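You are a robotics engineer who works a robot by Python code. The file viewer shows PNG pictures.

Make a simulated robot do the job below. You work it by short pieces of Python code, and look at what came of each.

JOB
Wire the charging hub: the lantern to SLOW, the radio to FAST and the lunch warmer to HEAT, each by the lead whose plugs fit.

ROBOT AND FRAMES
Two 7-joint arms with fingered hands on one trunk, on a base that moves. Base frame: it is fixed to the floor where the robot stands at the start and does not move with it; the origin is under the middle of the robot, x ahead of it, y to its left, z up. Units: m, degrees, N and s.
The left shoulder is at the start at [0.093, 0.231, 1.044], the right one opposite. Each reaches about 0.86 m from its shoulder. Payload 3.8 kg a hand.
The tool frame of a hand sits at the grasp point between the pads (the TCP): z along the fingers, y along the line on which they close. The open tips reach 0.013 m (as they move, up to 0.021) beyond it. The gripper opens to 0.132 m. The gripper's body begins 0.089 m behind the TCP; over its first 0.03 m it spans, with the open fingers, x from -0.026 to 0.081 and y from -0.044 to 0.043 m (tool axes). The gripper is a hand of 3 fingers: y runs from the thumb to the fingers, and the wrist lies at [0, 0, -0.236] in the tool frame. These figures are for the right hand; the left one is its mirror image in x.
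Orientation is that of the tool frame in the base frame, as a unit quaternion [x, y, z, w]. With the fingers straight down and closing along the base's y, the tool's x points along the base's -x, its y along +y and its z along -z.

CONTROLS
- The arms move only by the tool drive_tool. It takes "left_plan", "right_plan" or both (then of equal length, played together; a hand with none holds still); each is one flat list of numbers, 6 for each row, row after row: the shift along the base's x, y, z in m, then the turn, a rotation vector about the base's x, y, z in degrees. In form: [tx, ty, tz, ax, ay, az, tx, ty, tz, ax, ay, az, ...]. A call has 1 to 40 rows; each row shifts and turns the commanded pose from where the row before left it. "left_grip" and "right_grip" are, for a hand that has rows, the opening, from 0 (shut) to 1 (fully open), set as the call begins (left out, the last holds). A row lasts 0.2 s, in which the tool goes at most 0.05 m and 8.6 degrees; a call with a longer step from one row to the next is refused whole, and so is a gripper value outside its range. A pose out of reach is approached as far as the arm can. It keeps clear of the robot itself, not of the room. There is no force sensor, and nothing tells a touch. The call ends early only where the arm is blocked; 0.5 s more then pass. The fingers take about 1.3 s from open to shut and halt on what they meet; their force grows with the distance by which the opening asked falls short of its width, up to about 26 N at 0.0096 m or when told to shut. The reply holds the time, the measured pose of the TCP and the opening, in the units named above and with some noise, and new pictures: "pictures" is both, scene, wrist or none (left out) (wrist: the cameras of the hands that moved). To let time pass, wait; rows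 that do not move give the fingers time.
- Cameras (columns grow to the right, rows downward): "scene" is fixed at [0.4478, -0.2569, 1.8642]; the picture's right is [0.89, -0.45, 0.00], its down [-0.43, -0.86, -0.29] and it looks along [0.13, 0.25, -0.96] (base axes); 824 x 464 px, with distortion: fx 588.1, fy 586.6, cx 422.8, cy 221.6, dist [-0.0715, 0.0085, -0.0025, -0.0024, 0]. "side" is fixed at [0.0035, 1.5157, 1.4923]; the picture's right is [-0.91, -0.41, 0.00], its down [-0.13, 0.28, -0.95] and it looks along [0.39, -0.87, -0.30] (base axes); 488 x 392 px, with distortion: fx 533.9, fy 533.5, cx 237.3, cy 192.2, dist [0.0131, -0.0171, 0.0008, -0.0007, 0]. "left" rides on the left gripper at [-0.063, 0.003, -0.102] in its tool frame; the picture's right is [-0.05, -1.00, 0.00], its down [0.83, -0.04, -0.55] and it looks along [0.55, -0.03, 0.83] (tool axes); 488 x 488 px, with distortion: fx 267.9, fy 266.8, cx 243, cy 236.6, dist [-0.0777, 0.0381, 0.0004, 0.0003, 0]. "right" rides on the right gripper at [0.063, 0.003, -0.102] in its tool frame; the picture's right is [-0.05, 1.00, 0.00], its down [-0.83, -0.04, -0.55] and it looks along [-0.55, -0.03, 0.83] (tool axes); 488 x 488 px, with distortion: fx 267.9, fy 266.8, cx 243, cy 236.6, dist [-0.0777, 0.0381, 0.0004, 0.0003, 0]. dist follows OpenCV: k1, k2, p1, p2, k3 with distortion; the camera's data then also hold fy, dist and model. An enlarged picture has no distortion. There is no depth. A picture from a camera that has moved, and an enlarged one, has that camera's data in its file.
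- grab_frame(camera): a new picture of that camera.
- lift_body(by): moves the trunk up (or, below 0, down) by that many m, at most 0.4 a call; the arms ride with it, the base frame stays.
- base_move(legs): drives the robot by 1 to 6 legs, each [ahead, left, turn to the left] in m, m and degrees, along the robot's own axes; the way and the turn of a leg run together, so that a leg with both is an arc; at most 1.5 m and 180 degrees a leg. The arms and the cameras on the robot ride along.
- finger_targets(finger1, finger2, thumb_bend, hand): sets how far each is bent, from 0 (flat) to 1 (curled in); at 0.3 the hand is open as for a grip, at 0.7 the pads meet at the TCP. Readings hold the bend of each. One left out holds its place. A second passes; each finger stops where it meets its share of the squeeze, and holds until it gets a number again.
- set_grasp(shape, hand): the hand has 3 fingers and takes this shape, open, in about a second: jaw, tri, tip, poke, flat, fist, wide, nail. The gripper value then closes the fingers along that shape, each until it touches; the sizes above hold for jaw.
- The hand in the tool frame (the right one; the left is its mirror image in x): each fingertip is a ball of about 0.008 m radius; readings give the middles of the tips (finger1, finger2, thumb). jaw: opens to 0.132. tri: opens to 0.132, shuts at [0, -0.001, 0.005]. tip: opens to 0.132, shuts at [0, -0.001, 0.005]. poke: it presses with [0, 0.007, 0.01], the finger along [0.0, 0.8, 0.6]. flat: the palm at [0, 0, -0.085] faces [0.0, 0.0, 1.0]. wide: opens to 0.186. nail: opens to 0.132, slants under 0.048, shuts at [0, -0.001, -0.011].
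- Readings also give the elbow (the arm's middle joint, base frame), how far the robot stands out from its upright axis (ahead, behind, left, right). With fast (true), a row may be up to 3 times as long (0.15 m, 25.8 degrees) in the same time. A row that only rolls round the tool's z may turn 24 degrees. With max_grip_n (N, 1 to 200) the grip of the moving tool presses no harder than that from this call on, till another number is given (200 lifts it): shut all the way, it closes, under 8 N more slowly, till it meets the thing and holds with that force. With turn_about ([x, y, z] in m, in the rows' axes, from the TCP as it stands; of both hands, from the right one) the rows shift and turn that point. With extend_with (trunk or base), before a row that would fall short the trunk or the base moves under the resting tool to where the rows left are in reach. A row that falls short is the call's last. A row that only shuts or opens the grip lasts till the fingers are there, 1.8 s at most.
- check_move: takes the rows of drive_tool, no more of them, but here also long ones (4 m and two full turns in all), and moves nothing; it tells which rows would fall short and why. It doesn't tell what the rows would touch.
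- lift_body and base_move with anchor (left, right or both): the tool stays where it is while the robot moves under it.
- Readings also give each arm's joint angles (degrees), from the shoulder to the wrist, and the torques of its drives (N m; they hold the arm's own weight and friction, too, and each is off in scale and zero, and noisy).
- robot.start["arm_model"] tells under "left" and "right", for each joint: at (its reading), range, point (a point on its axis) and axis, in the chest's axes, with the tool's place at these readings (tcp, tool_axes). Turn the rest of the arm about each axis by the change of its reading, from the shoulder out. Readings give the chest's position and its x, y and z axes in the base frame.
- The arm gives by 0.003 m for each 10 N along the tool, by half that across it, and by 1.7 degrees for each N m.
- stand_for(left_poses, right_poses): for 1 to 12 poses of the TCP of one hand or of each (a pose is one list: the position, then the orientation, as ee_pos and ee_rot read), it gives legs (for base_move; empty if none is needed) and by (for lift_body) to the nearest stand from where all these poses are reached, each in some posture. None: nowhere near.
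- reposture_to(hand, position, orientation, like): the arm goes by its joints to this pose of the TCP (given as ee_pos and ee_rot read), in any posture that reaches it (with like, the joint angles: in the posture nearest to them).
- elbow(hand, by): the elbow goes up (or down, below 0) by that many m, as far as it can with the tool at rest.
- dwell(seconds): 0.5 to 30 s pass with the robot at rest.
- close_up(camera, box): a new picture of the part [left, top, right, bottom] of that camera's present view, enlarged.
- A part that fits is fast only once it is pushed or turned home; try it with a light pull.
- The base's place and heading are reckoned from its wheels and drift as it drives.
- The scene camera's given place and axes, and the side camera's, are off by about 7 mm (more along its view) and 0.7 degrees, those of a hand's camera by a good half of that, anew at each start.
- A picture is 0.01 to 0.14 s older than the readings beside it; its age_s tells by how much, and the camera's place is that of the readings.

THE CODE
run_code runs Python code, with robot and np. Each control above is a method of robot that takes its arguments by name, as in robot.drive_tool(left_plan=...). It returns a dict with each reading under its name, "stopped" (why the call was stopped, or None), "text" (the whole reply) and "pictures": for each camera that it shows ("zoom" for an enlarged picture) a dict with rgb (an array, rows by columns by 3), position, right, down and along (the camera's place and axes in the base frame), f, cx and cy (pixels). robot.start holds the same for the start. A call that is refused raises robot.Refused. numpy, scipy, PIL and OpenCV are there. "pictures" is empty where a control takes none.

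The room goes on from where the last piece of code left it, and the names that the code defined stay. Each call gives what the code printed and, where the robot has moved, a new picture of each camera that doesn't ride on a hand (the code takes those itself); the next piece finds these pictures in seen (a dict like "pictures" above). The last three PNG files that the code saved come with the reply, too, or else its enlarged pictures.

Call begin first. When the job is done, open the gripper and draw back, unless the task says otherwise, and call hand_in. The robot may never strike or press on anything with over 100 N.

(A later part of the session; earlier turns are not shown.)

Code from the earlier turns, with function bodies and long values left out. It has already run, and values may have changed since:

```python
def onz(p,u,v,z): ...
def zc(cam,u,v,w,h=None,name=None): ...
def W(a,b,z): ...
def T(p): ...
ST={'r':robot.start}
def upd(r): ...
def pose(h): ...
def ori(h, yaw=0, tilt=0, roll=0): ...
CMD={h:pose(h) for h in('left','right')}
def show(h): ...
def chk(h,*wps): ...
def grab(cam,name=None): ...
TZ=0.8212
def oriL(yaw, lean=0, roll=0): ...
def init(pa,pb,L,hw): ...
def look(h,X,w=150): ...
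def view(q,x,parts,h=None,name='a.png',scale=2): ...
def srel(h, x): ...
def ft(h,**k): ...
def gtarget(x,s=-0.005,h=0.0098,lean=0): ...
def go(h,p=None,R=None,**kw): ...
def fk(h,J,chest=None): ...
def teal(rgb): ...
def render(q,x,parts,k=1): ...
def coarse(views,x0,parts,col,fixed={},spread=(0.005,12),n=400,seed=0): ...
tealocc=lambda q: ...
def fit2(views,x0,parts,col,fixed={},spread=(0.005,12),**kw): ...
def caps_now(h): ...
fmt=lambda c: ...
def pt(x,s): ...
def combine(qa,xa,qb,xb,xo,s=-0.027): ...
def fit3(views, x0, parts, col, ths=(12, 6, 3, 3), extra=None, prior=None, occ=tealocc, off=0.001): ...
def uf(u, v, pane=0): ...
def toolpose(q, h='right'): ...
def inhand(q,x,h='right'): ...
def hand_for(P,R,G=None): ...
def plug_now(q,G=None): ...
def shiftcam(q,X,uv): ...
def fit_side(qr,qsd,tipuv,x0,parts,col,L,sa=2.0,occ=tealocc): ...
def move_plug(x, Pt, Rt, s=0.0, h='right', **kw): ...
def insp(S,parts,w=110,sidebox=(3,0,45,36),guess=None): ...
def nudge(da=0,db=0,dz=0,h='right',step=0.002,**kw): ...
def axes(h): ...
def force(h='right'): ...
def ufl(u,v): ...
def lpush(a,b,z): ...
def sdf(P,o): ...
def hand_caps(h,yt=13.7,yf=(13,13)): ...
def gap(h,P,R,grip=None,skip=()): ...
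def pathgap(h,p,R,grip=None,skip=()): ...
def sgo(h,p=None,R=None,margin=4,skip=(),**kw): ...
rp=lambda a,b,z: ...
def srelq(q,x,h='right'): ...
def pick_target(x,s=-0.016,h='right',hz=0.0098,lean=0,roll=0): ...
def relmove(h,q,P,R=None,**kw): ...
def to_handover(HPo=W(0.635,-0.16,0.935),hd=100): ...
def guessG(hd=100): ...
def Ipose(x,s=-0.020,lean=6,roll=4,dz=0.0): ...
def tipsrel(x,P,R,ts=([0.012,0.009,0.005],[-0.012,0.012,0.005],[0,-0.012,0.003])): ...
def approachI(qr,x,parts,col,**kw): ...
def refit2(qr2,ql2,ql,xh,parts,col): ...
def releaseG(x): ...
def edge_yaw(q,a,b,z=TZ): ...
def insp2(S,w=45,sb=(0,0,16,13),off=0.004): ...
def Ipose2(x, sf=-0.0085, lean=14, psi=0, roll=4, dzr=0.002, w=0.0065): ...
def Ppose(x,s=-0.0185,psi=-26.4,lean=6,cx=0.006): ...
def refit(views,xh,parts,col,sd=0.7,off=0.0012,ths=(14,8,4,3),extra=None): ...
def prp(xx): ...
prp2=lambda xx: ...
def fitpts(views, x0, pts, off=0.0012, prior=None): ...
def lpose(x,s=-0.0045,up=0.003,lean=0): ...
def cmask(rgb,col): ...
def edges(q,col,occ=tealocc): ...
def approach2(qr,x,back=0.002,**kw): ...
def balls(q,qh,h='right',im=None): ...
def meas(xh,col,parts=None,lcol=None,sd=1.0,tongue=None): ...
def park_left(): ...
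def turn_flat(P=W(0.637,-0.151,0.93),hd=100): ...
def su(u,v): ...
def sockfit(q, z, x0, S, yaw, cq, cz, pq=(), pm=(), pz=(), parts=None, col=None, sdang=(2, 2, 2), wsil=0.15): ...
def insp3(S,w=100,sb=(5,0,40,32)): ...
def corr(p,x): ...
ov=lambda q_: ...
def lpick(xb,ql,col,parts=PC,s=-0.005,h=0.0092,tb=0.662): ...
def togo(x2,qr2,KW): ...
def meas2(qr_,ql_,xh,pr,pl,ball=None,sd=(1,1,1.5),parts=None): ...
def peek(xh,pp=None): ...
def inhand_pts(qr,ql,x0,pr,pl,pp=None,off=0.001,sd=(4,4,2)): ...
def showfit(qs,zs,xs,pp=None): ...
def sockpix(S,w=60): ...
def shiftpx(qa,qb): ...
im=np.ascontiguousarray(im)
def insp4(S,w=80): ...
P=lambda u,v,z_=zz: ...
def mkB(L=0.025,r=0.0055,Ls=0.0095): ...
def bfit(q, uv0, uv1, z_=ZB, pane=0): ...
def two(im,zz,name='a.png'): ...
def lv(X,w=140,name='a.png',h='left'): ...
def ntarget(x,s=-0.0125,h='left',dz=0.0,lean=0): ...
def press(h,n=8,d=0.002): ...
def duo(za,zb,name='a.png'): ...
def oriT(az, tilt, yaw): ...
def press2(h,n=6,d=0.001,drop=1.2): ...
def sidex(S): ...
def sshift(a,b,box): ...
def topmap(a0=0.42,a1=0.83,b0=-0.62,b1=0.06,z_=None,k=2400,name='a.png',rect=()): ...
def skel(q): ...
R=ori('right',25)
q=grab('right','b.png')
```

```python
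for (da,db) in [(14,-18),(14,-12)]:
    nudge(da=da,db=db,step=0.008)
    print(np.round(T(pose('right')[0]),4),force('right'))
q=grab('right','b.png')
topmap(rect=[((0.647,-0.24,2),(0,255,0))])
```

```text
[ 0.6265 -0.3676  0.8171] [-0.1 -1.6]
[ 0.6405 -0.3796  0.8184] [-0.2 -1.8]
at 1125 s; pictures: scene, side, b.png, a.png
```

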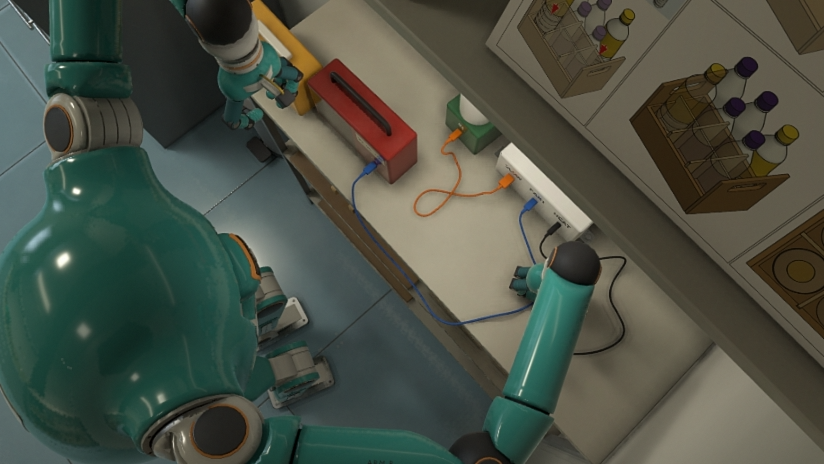

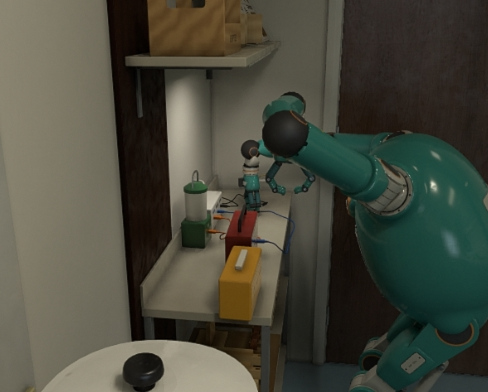

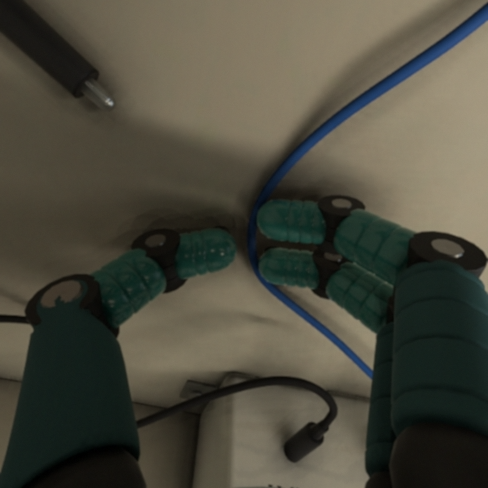

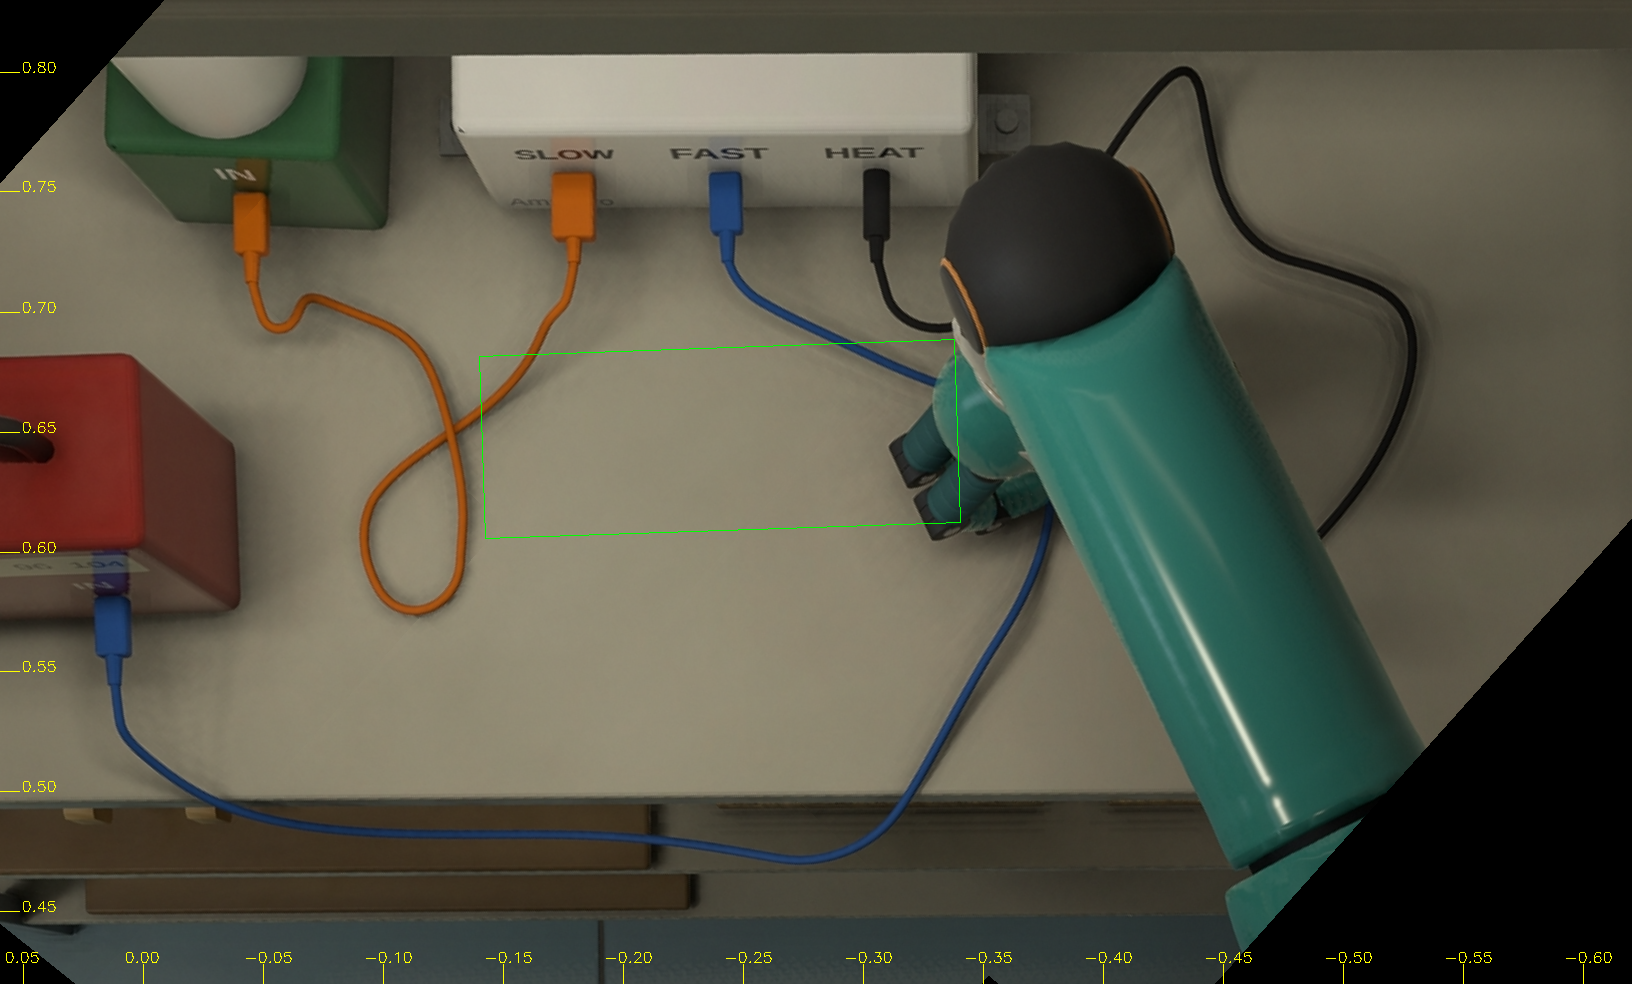

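```python
for (da,db) in [(14,-8)]:
    nudge(da=da,db=db,step=0.008)
    print(np.round(T(pose('right')[0]),4),force('right'))
upd(robot.dwell(seconds=2.0))
go('right',grip=0.16)
nudge(dz=12,step=0.004)
P=T(CMD['right'][0])
go('right',W(P[0],P[1],0.90))
sgo('right',W(0.56,-0.42,0.94),ori('right',30))
sgo('right',W(0.43,-0.44,0.96),ori('right',30))
topmap(rect=[((0.647,-0.24,2),(0,255,0)),((0.585,-0.238,0),(255,255,0))])
```

```text
[ 0.6545 -0.386   0.8199] [-0.7 -2.1]
right T [ 0.6542 -0.3863  0.8199] err mm [ 2.2 -0.3  0.7] rot err [-0.3  0.2  0.1] open 0.0207 J [92.2, 54.8, -61.0, 74.2, 81.7, -90.6, -91.5] elbow [ 0.368 -0.477  1.058] stopped None
right T [ 0.6549 -0.3885  0.899 ] err mm [ 2.9 -2.5 -1. ] rot err [-0.5  0.1 -0. ] open 0.0212 J [99.4, 57.2, -59.4, 74.3, 85.9, -98.1, -91.5] elbow [ 0.372 -0.478  1.099] stopped None
right T [ 0.5632 -0.4215  0.9403] err mm [ 3.2 -1.5  0.3] rot err [-0.1  0.1  0.2] open 0.0212 J [94.0, 74.8, -52.9, 96.0, 93.4, -100.9, -91.4] elbow [ 0.292 -0.534  1.118] stopped None
right T [ 0.4318 -0.442   0.9604] err mm [ 1.8 -2.   0.4] rot err [-0.1  0.1  0.2] open 0.0212 J [87.8, 101.0, -49.6, 120.3, 106.6, -93.3, -90.2] elbow [ 0.164 -0.564  1.173] stopped None
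at 1134 s; pictures: scene, side, a.png
```

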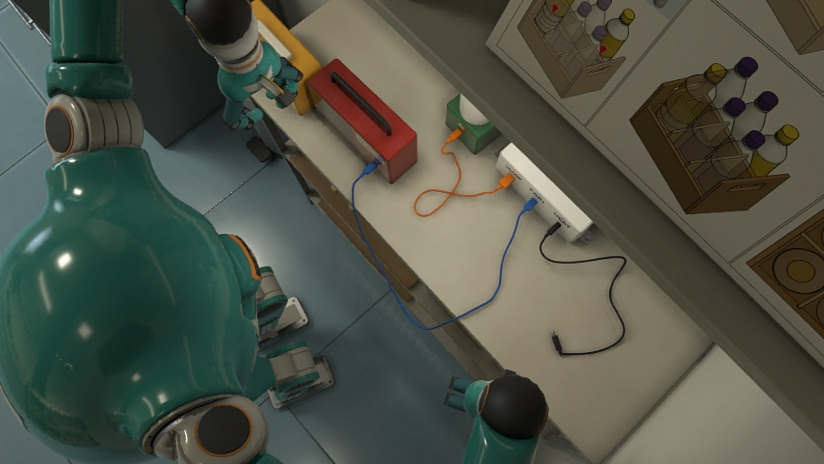

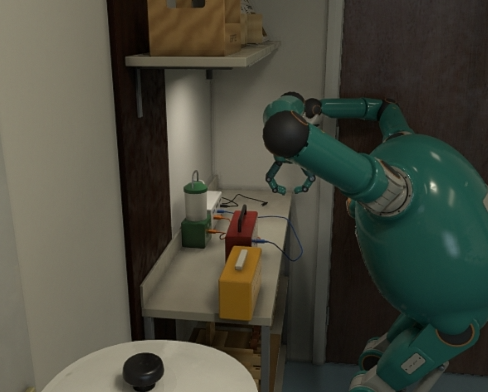

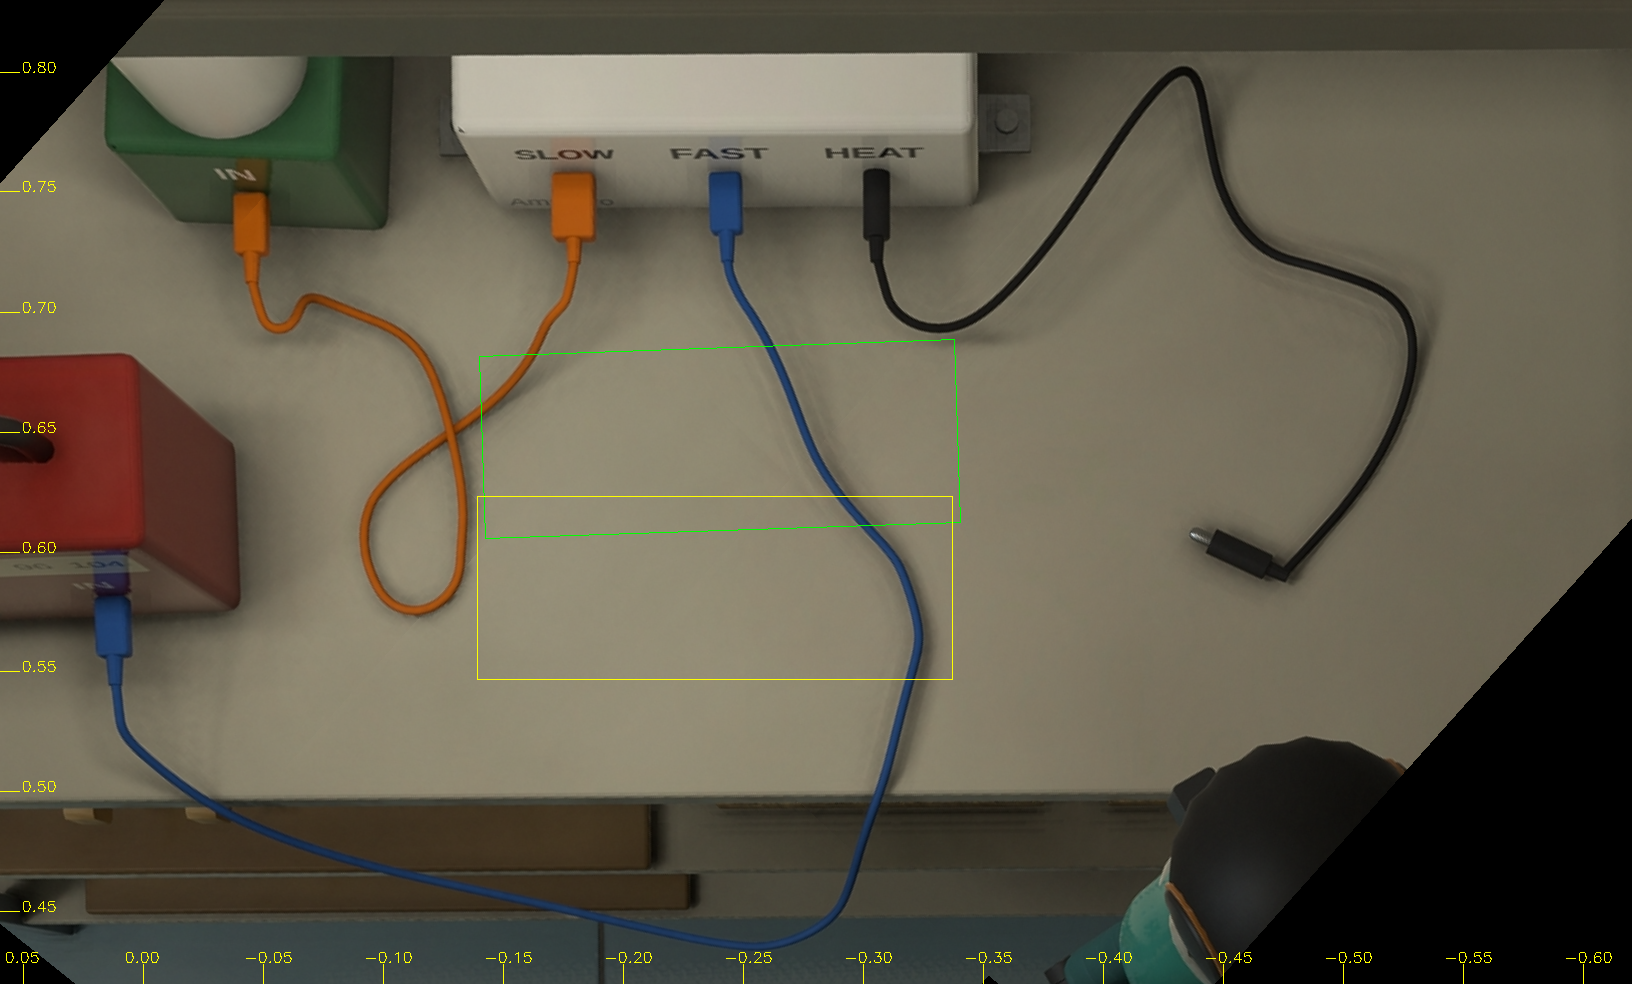

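```python
upd(robot.set_grasp(shape='jaw',hand='left'))
go('left',grip=0.75,max_grip_n=200)
sgo('left',W(0.50,0.22,1.04),oriL(90))
sgo('left',W(0.575,0.277,0.97),oriL(90))
p=grab('left','b.png')
topmap(a0=0.42,a1=0.83,b0=-0.1,b1=0.45,rect=[((0.574,0.274,0),(0,255,0))])
```

```text
left T [0.4713 0.1001 1.0489] err mm [ 1.3  0.1 -1.1] rot err [-0.3  0.5 -0. ] open 0.0964 J [151.5, 86.8, -90.6, 135.8, -51.0, 88.5, -82.2] elbow [0.466 0.402 1.277] stopped None
left T [0.501  0.2208 1.0399] err mm [ 1.   0.8 -0.1] rot err [-0.6  0.2  0.1] open 0.0968 J [144.8, 111.4, -88.5, 135.7, -56.8, 100.5, -108.4] elbow [0.387 0.485 1.2  ] stopped None
left T [0.5768 0.2763 0.9681] err mm [ 1.8 -0.7 -1.9] rot err [-0.6  0.5  0.1] open 0.0968 J [131.8, 114.7, -96.7, 126.3, -71.7, 91.1, -127.2] elbow [0.376 0.496 1.191] stopped None
at 1139 s; pictures: scene, side, b.png, a.png
```

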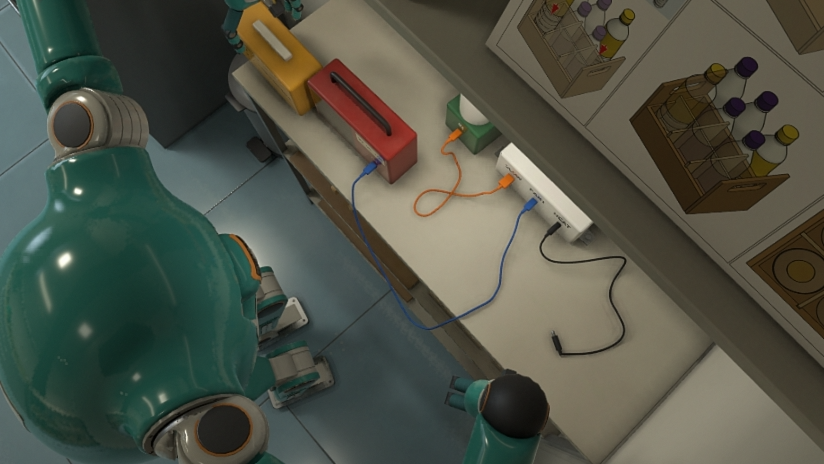

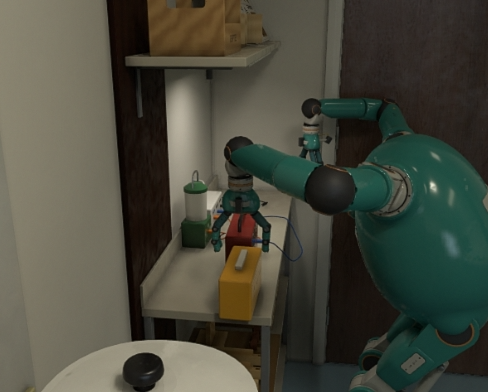

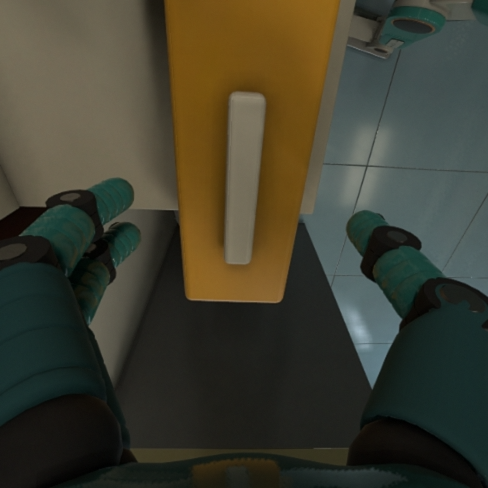

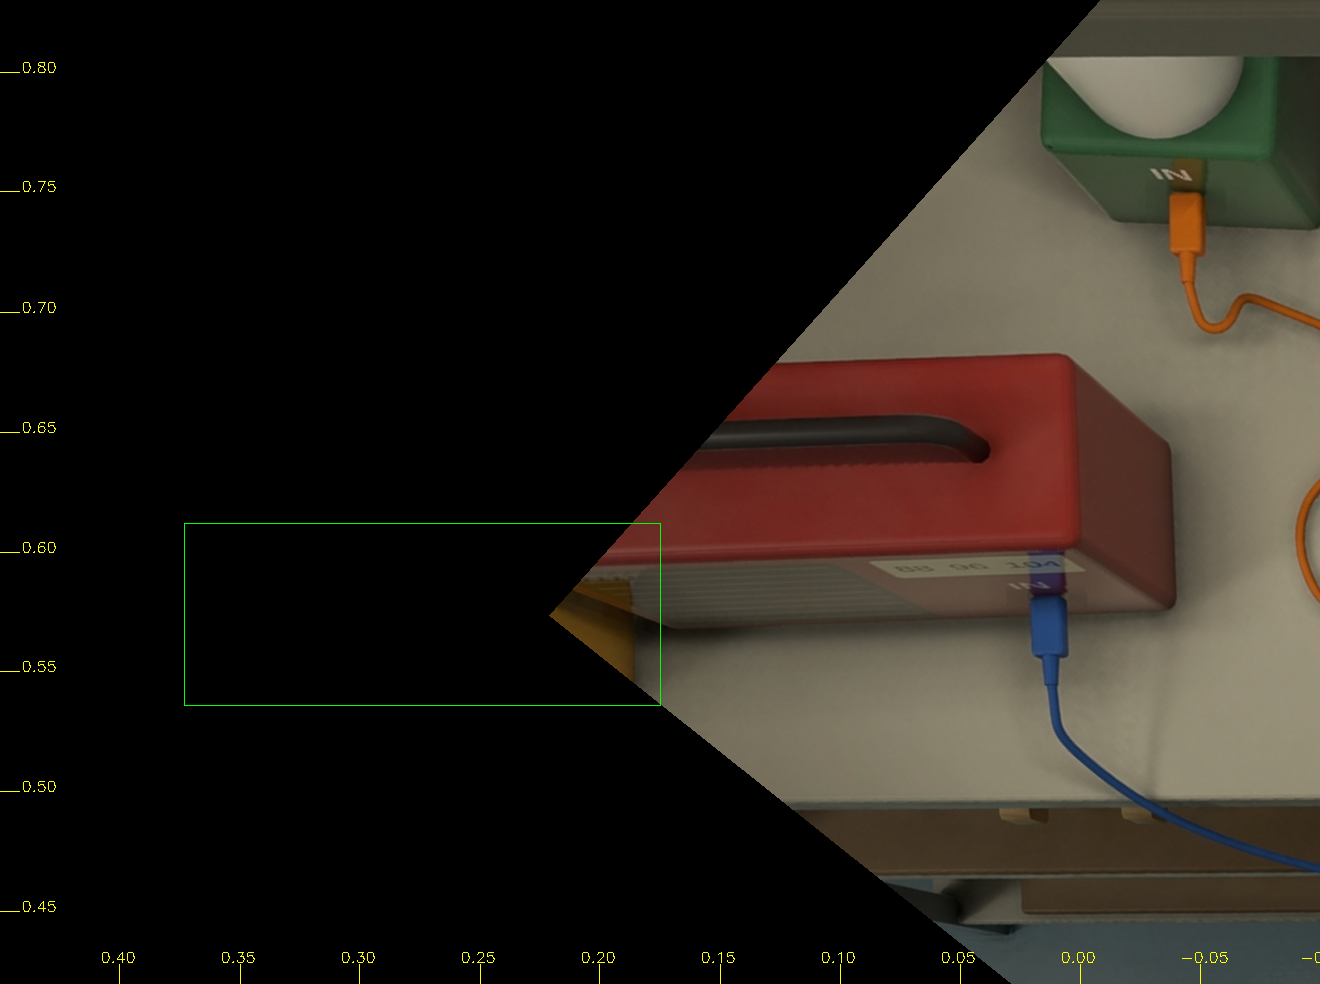

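```python
for (u,v,z) in [(247,93,0.935),(238,263,0.935),(186,299,0.918),(283,301,0.918),(165,5,0.918),(339,5,0.918)]:
    print((u,v),np.round(T(onz(p,u,v,z)),4))
print(np.round(T(pose('left')[0]),4))
print(chk('left',(W(0.575,0.277,0.891),oriL(90)),(W(0.575,0.28,0.97),oriL(90)),(W(0.495,0.28,0.97),oriL(90)),(W(0.495,-0.19,0.97),oriL(90)),(W(0.53,-0.19,0.891),oriL(90)),(W(0.53,-0.242,0.891),oriL(90)),(W(0.61,-0.242,0.891),oriL(90))))
```

```text
(247, 93) [0.5775 0.2272 0.935 ]
(238, 263) [0.5772 0.3257 0.935 ]
(186, 299) [0.6168 0.3786 0.918 ]
(283, 301) [0.5383 0.3775 0.918 ]
(165, 5) [0.6155 0.195  0.918 ]
(339, 5) [0.5384 0.1907 0.918 ]
[0.5768 0.2763 0.9681]
every row is in reach
left fingertips at the last pose, as now bent (base frame): [[0.709, -0.073, 0.884], [0.704, -0.049, 0.884], [0.595, -0.091, 0.886]]
{'stopped': None, 'text': 'every row is in reach\nleft fingertips at the last pose, as now bent (base frame): [[0.709, -0.073, 0.884], [0.704, -0.049, 0.884], [0.595, -0.091, 0.886]]', 'every row is in reach': '', 'left fingertips at the last pose, as now bent (base frame)': [[0.709, -0.073, 0.884], [0.704, -0.049, 0.884], [0.595, -0.091, 0.886]], 'pictures': {}}
at 1139 s; pictures: scene, side
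```

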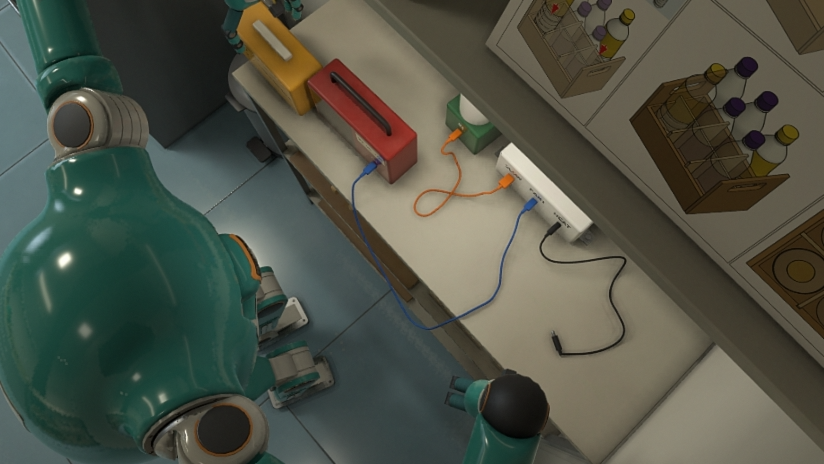

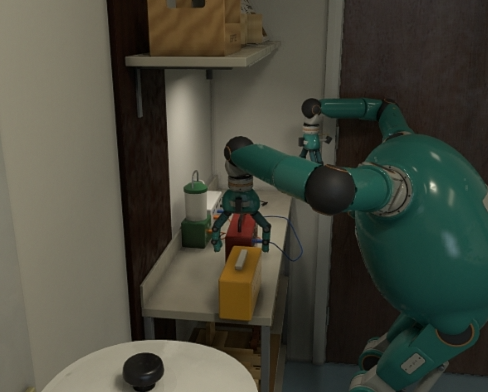

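```python
go('left',W(0.576,0.277,0.925),oriL(90))
go('left',W(0.576,0.277,0.892),oriL(90))
go('left',grip=0,max_grip_n=200)
print(ft('left'))
go('left',W(0.576,0.279,0.905),oriL(90))
p=grab('left','b.png')
z=zc('side',242,260,130,110,name='a.png')
```

```text
left T [0.5753 0.277  0.9228] err mm [-0.7  0.  -2.2] rot err [-0.5  0.4  0.1] open 0.0968 J [126.1, 114.4, -100.0, 128.5, -76.7, 83.2, -126.9] elbow [0.375 0.5   1.187] stopped None
left T [0.5762 0.2774 0.8916] err mm [ 0.2  0.4 -0.4] rot err [-0.5  0.4  0.1] open 0.0968 J [121.8, 113.6, -102.4, 129.4, -80.5, 77.3, -126.3] elbow [0.383 0.495 1.188] stopped None
left T [0.5763 0.2776 0.8919] err mm [ 0.3  0.6 -0.1] rot err [-0.6  0.3  0.1] open 0.0713 J [121.8, 113.7, -102.4, 129.5, -80.5, 77.3, -126.4] elbow [0.378 0.496 1.187] stopped None
Traceback (most recent call last):
  File "code268", line 4, in <module>
    print(ft('left'))
          ~~^^^^^^^^
  File "code45", line 3, in ft
    r=upd(robot.finger_targets(hand=h,**k)); print(h,'tips',r[h+'_fingertips'],'bend',r[h+'_bend'],r[h+'_opening']); return r
          ~~~~~~~~~~~~~~~~~~~~^^^^^^^^^^^^
Refused: name a hand and at least one of finger1, finger2, thumb_bend, and nothing else
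at 1143 s; pictures: scene, side
```

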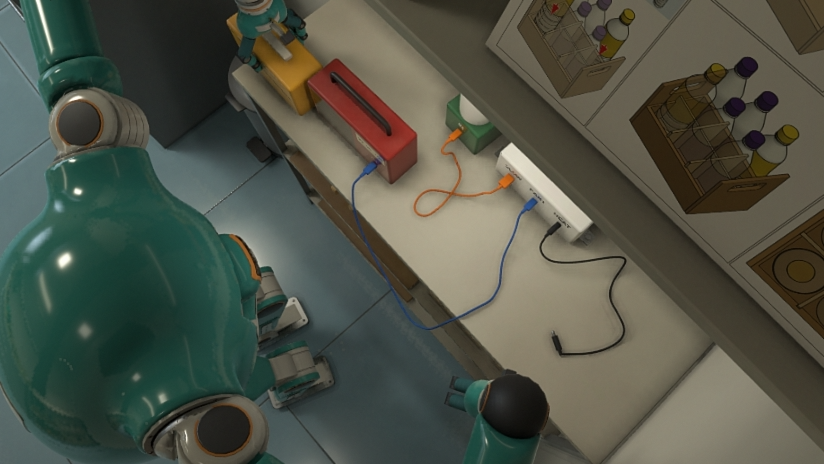

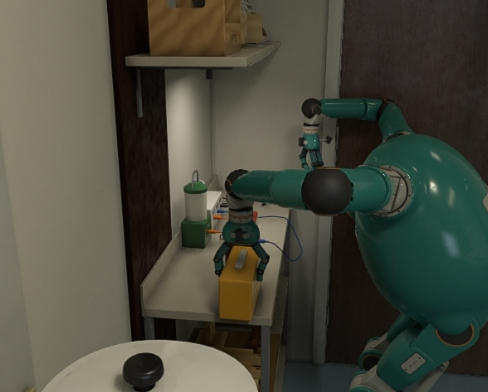

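```python
print({k:v for k,v in ST['r'].items() if 'left' in k and k!='pictures'})
p0=grab('left')
nudge(dz=14,db=1.5,h='left',step=0.004)
show('left')
p=grab('left')
from PIL import Image
Image.fromarray(np.hstack([p0['rgb'],p['rgb']])).save('b.png')
z=zc('side',242,270,130,110,name='a.png')
```

```text
{'left_ee_pos': [0.4848, 0.4173, 0.8919], 'left_ee_rot': [0.608, 0.794, -0.006, 0.001], 'left_opening': 0.0713, 'left_shape': 'jaw', 'left_bend': [0.48, 0.48, 0.49], 'left_fingertips': [[-0.0126, 0.0453, 0.0048], [0.0121, 0.0449, 0.0044], [0.0002, -0.0446, 0.0042]], 'left_joint angles': [121.8, 113.7, -102.4, 129.5, -80.5, 77.3, -126.4], 'left_joint torques': [5.67, 1.6, 7.43, -0.2, 0.2, 0.07, 0.17], 'left_elbow': [0.237, 0.5775, 1.1868], "left joints allow a turn about the tool's z of": [40.0, -290.0], 'trunk travel left (down, up)': [-0.395, 0.087]}
left T [0.5763 0.2791 0.9052] err mm [ 0.3  0.6 -0.8] rot err [-0.6  0.3  0.1] open 0.0713 J [122.8, 114.2, -100.3, 129.2, -78.7, 80.0, -126.7] elbow [0.376 0.498 1.188] stopped None
at 1144 s; pictures: scene, side, b.png, a.png
```

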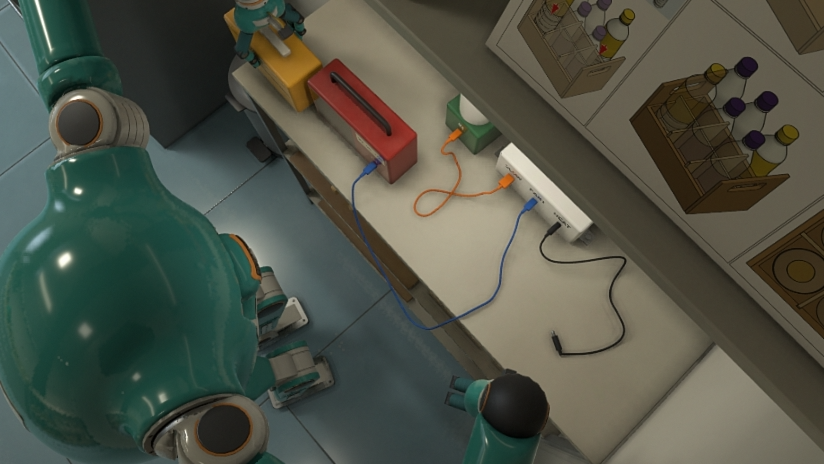

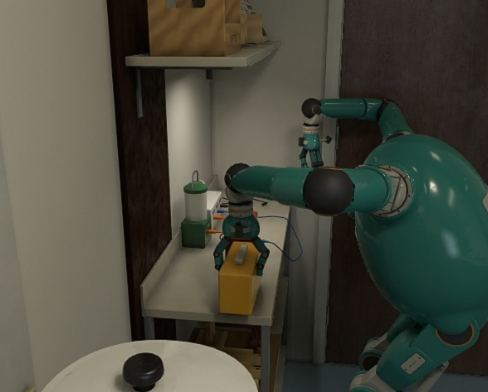

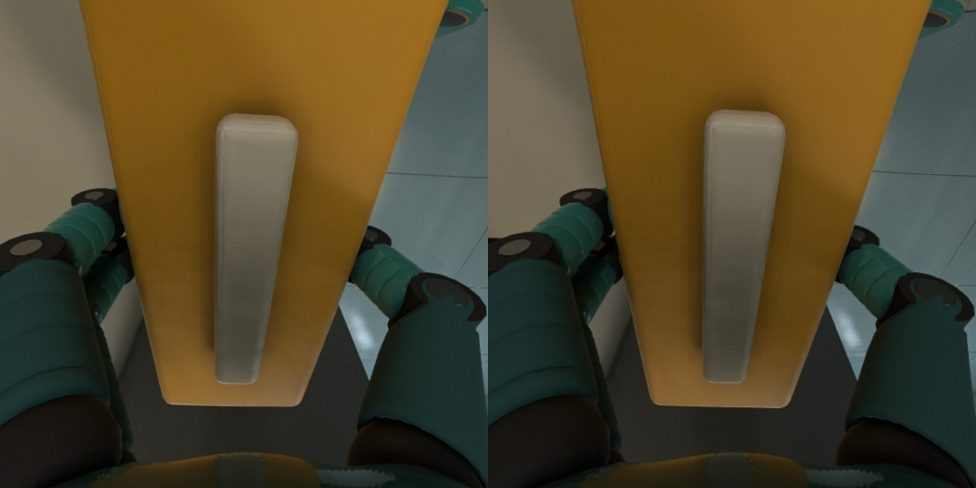

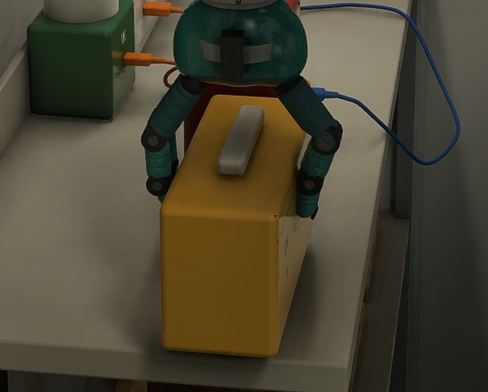

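```python
nudge(dz=70,h='left',step=0.012)
nudge(da=-83,h='left',step=0.015)
show('left')
p=grab('left')
Image.fromarray(np.hstack([p0['rgb'],p['rgb']])).save('b.png')
z=zc('side',270,250,150,130,name='a.png')
```

```text
left T [0.4931 0.279  0.9738] err mm [ 0.1  0.5 -2.2] rot err [-0.6  0.3  0.1] open 0.0713 J [131.8, 126.3, -89.3, 141.8, -67.0, 94.9, -121.4] elbow [0.315 0.516 1.17 ] stopped None
at 1148 s; pictures: scene, side, b.png, a.png
```

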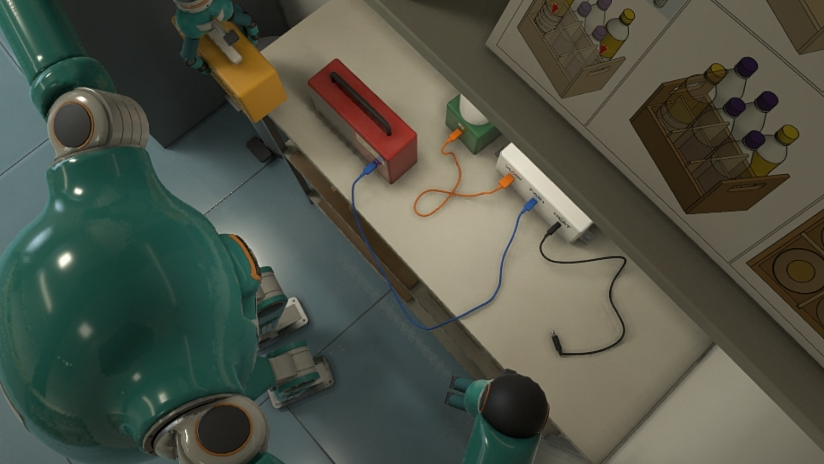

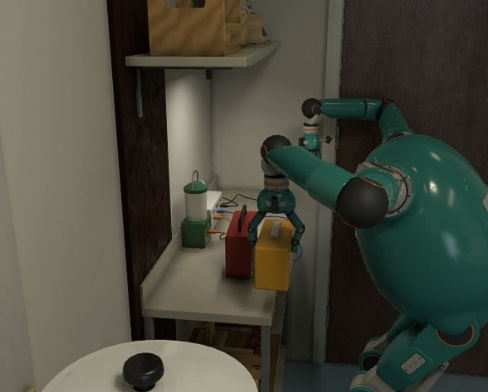

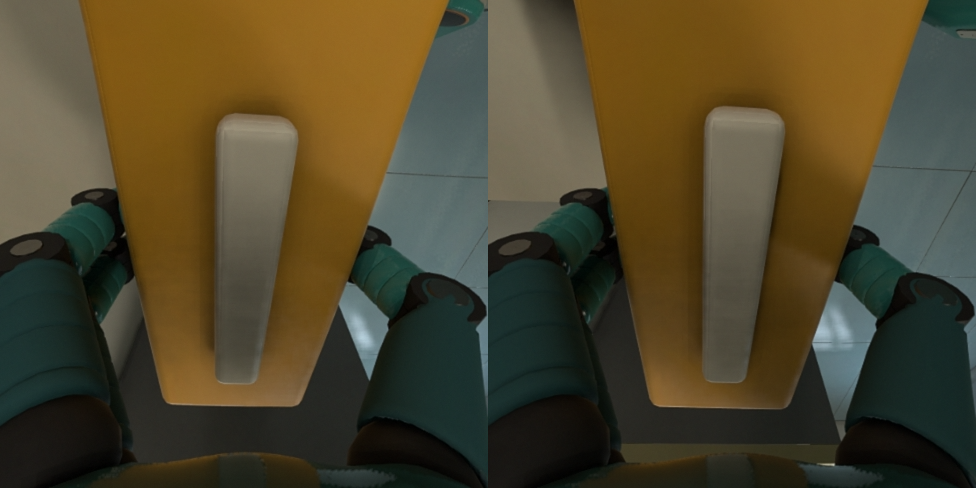

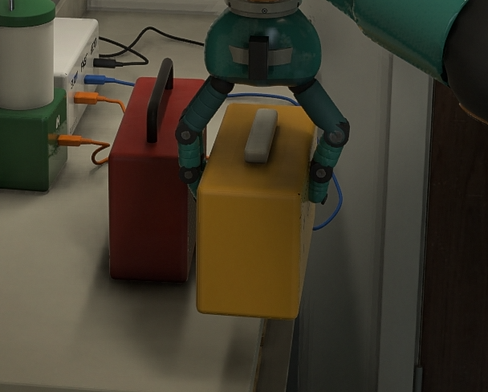

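```python
nudge(db=-468,h='left',step=0.025)
show('left')
nudge(da=36,h='left',step=0.012)
nudge(dz=-55,h='left',step=0.012)
show('left')
p=grab('left')
Image.fromarray(np.hstack([p0['rgb'],p['rgb']])).save('b.png')
z=zc('side',265,215,100,90,name='c.png')
topmap(rect=[((0.529,-0.19,0),(0,255,0))])
```

```text
left T [ 0.4925 -0.1911  0.9749] err mm [-0.5 -1.6 -1.1] rot err [-0.4  0.4  0.1] open 0.0712 J [138.9, 31.2, -86.8, 94.4, -64.6, 80.9, -75.1] elbow [0.543 0.101 1.243] stopped None
left T [ 0.5276 -0.1905  0.9201] err mm [-1.4 -1.  -0.9] rot err [-0.5  0.5  0.1] open 0.0712 J [133.3, 30.8, -90.2, 92.0, -69.7, 77.5, -78.8] elbow [0.559 0.105 1.209] stopped None
at 1155 s; pictures: scene, side, b.png, c.png, a.png
```

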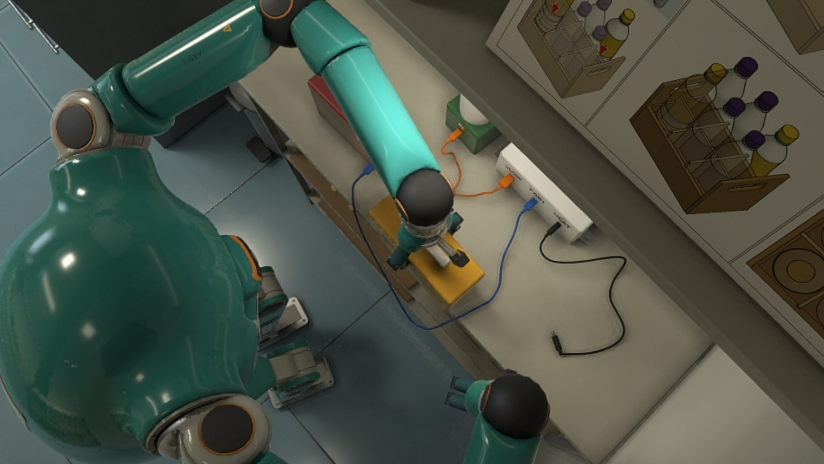

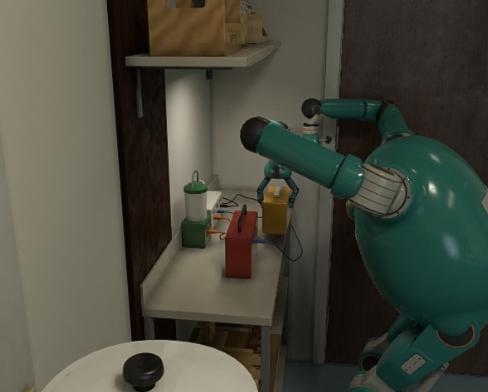

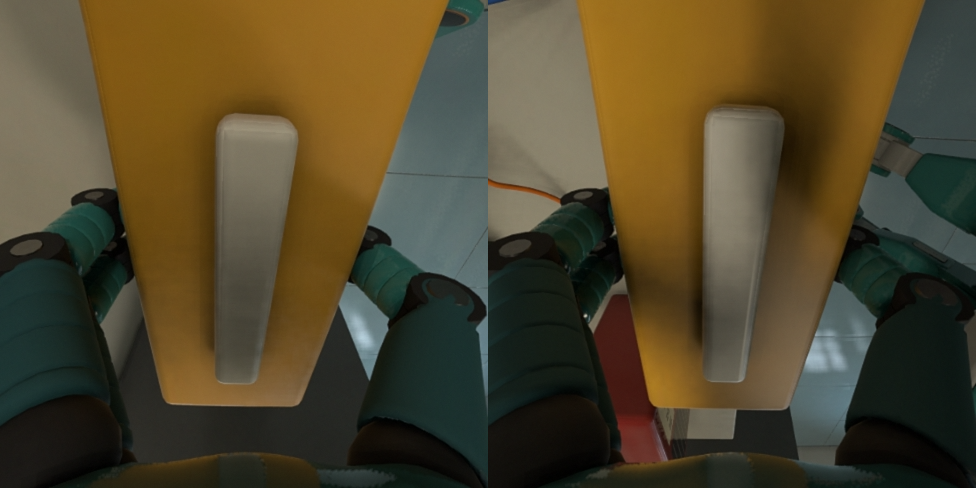

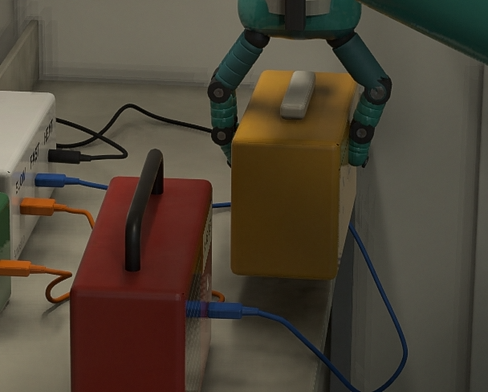

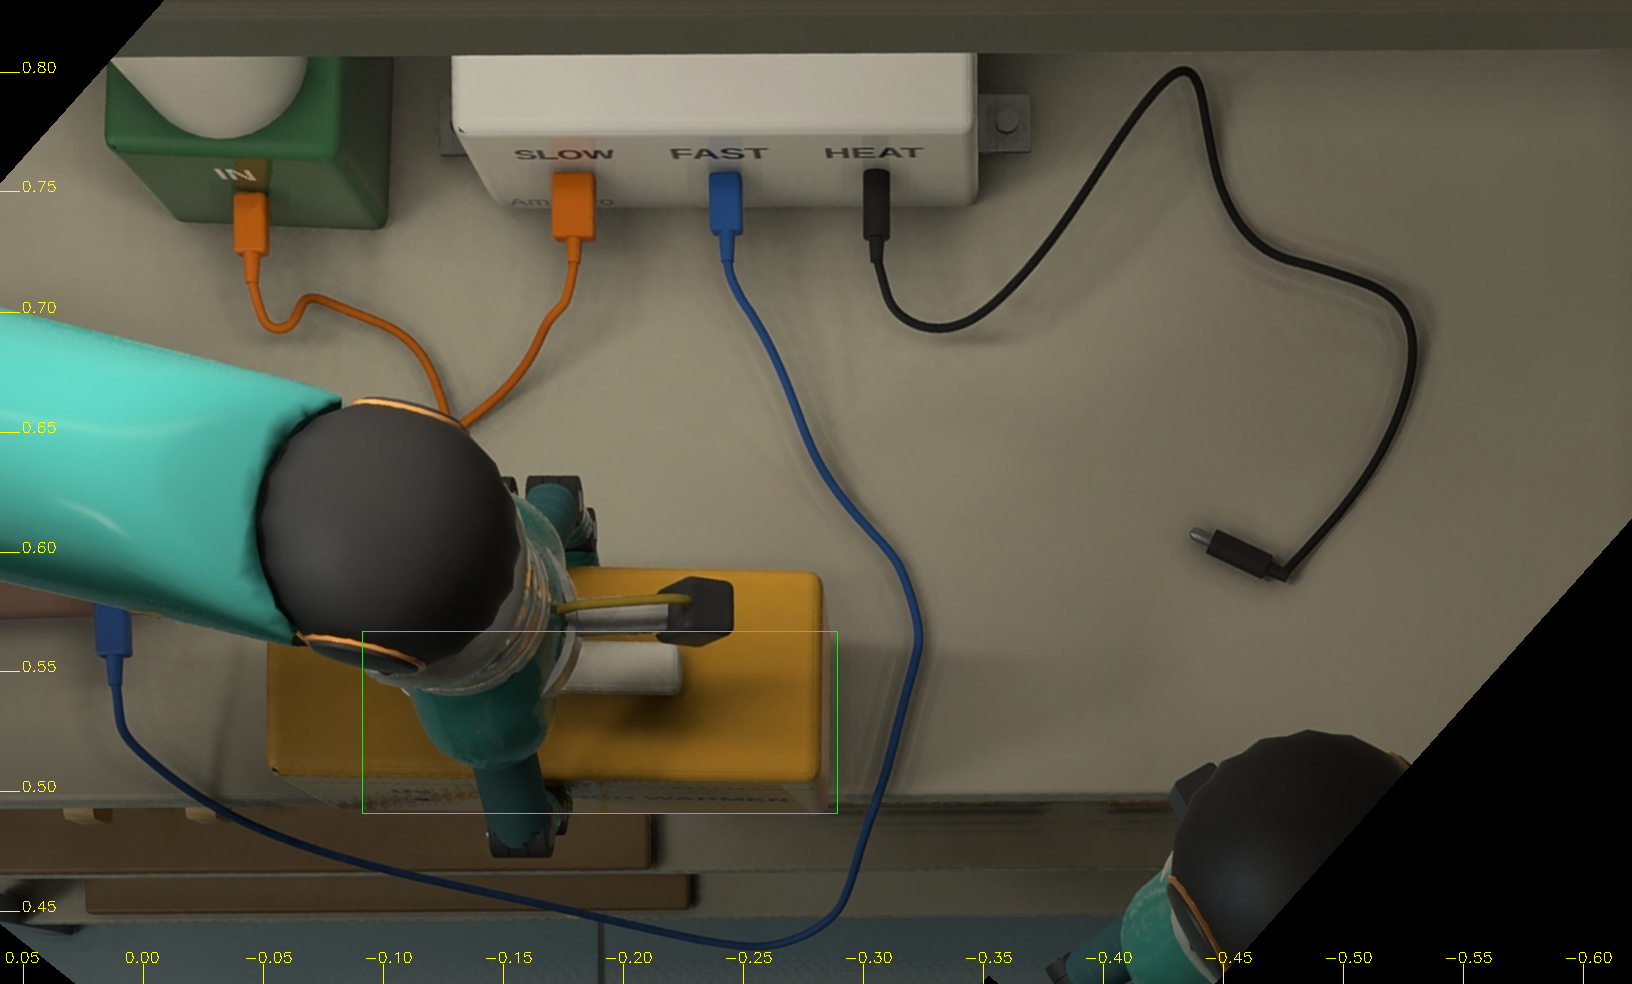

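```python
nudge(dz=-20,h='left',step=0.008)
for i in range(9):
    nudge(dz=-1.2,h='left')
    print(round(CMD['left'][0][2],4),np.round(T(pose('left')[0]),4),ST['r']['left_joint torques'],ST['r']['left_fingertips'][2])
p=grab('left')
Image.fromarray(np.hstack([p0['rgb'],p['rgb']])).save('b.png')
z=zc('side',270,225,70,60,name='c.png')
```

```text
0.8998 [ 0.5305 -0.19    0.8999] [19.99, 10.04, 13.72, -2.2, 0.06, 0.01, 0.13] [0.0002, -0.0446, 0.0042]
0.8986 [ 0.5287 -0.1896  0.8972] [20.17, 11.66, 13.83, -2.08, 0.0, -0.03, 0.12] [0.0002, -0.0446, 0.0042]
0.8974 [ 0.5293 -0.1884  0.8956] [20.21, 11.83, 13.87, -2.02, 0.03, -0.02, 0.15] [0.0002, -0.0446, 0.0042]
0.8962 [ 0.5289 -0.1907  0.8947] [19.9, 11.67, 13.43, -2.02, 0.03, -0.03, 0.04] [0.0002, -0.0446, 0.0042]
0.895 [ 0.5279 -0.1894  0.8937] [19.75, 10.24, 13.56, -2.28, -0.04, -0.08, 0.08] [0.0002, -0.0446, 0.0042]
0.8938 [ 0.5283 -0.1907  0.8933] [19.38, 11.37, 13.17, -1.64, 0.05, -0.09, 0.16] [0.0002, -0.0446, 0.0042]
0.8926 [ 0.5281 -0.1894  0.8917] [19.68, 10.37, 13.2, -2.25, -0.05, -0.15, 0.06] [0.0002, -0.0446, 0.0042]
0.8914 [ 0.5281 -0.1894  0.8917] [19.47, 10.77, 13.12, -1.81, -0.02, -0.16, 0.15] [0.0002, -0.0446, 0.0042]
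0.8902 [ 0.528  -0.1895  0.8914] [18.75, 10.1, 11.71, -2.01, -0.33, -0.16, 0.16] [0.0002, -0.0446, 0.0042]
at 1161 s; pictures: scene, side, b.png, c.png
```

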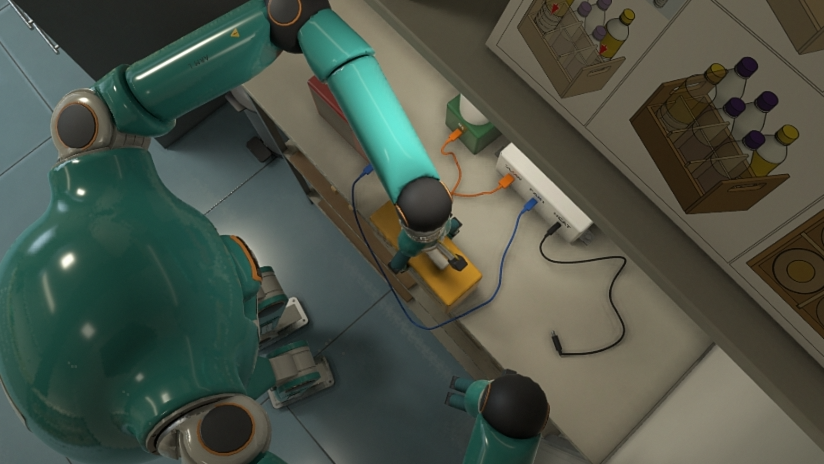

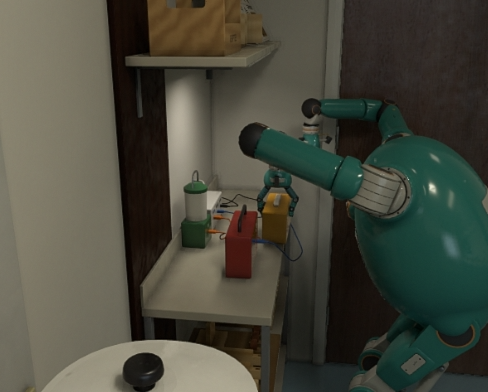

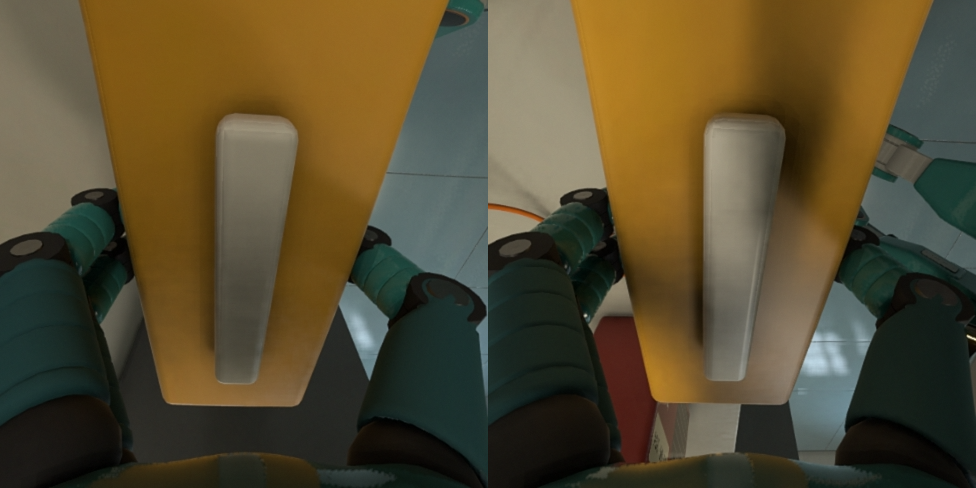

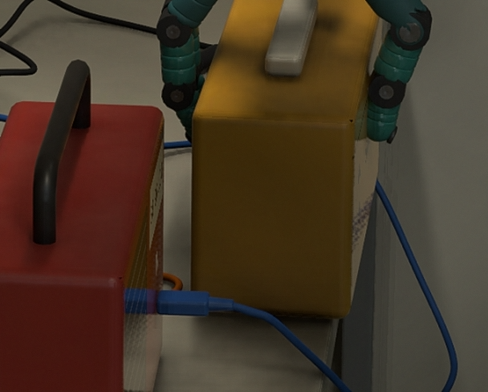

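```python
nudge(dz=0.5,h='left')
nudge(db=-28,da=2,h='left',step=0.005)
print(round(CMD['left'][0][2],4),np.round(T(pose('left')[0]),4),ST['r']['left_joint torques'],force('left'))
nudge(db=-25,da=2,h='left',step=0.005)
print(round(CMD['left'][0][2],4),np.round(T(pose('left')[0]),4),ST['r']['left_joint torques'],force('left'))
topmap(rect=[((0.533,-0.2425,0),(0,255,0))])
z=zc('side',270,220,70,60,name='c.png')
```

```text
0.8907 [ 0.5304 -0.2159  0.8914] [19.13, 9.08, 12.17, -2.05, -0.26, -0.69, 0.14] [ 0.6 -3.1]
0.8907 [ 0.5314 -0.24    0.8913] [20.01, 8.98, 12.4, -2.23, -0.16, -0.91, 0.1] [ 0.1 -3.9]
at 1164 s; pictures: scene, side, a.png, c.png
```

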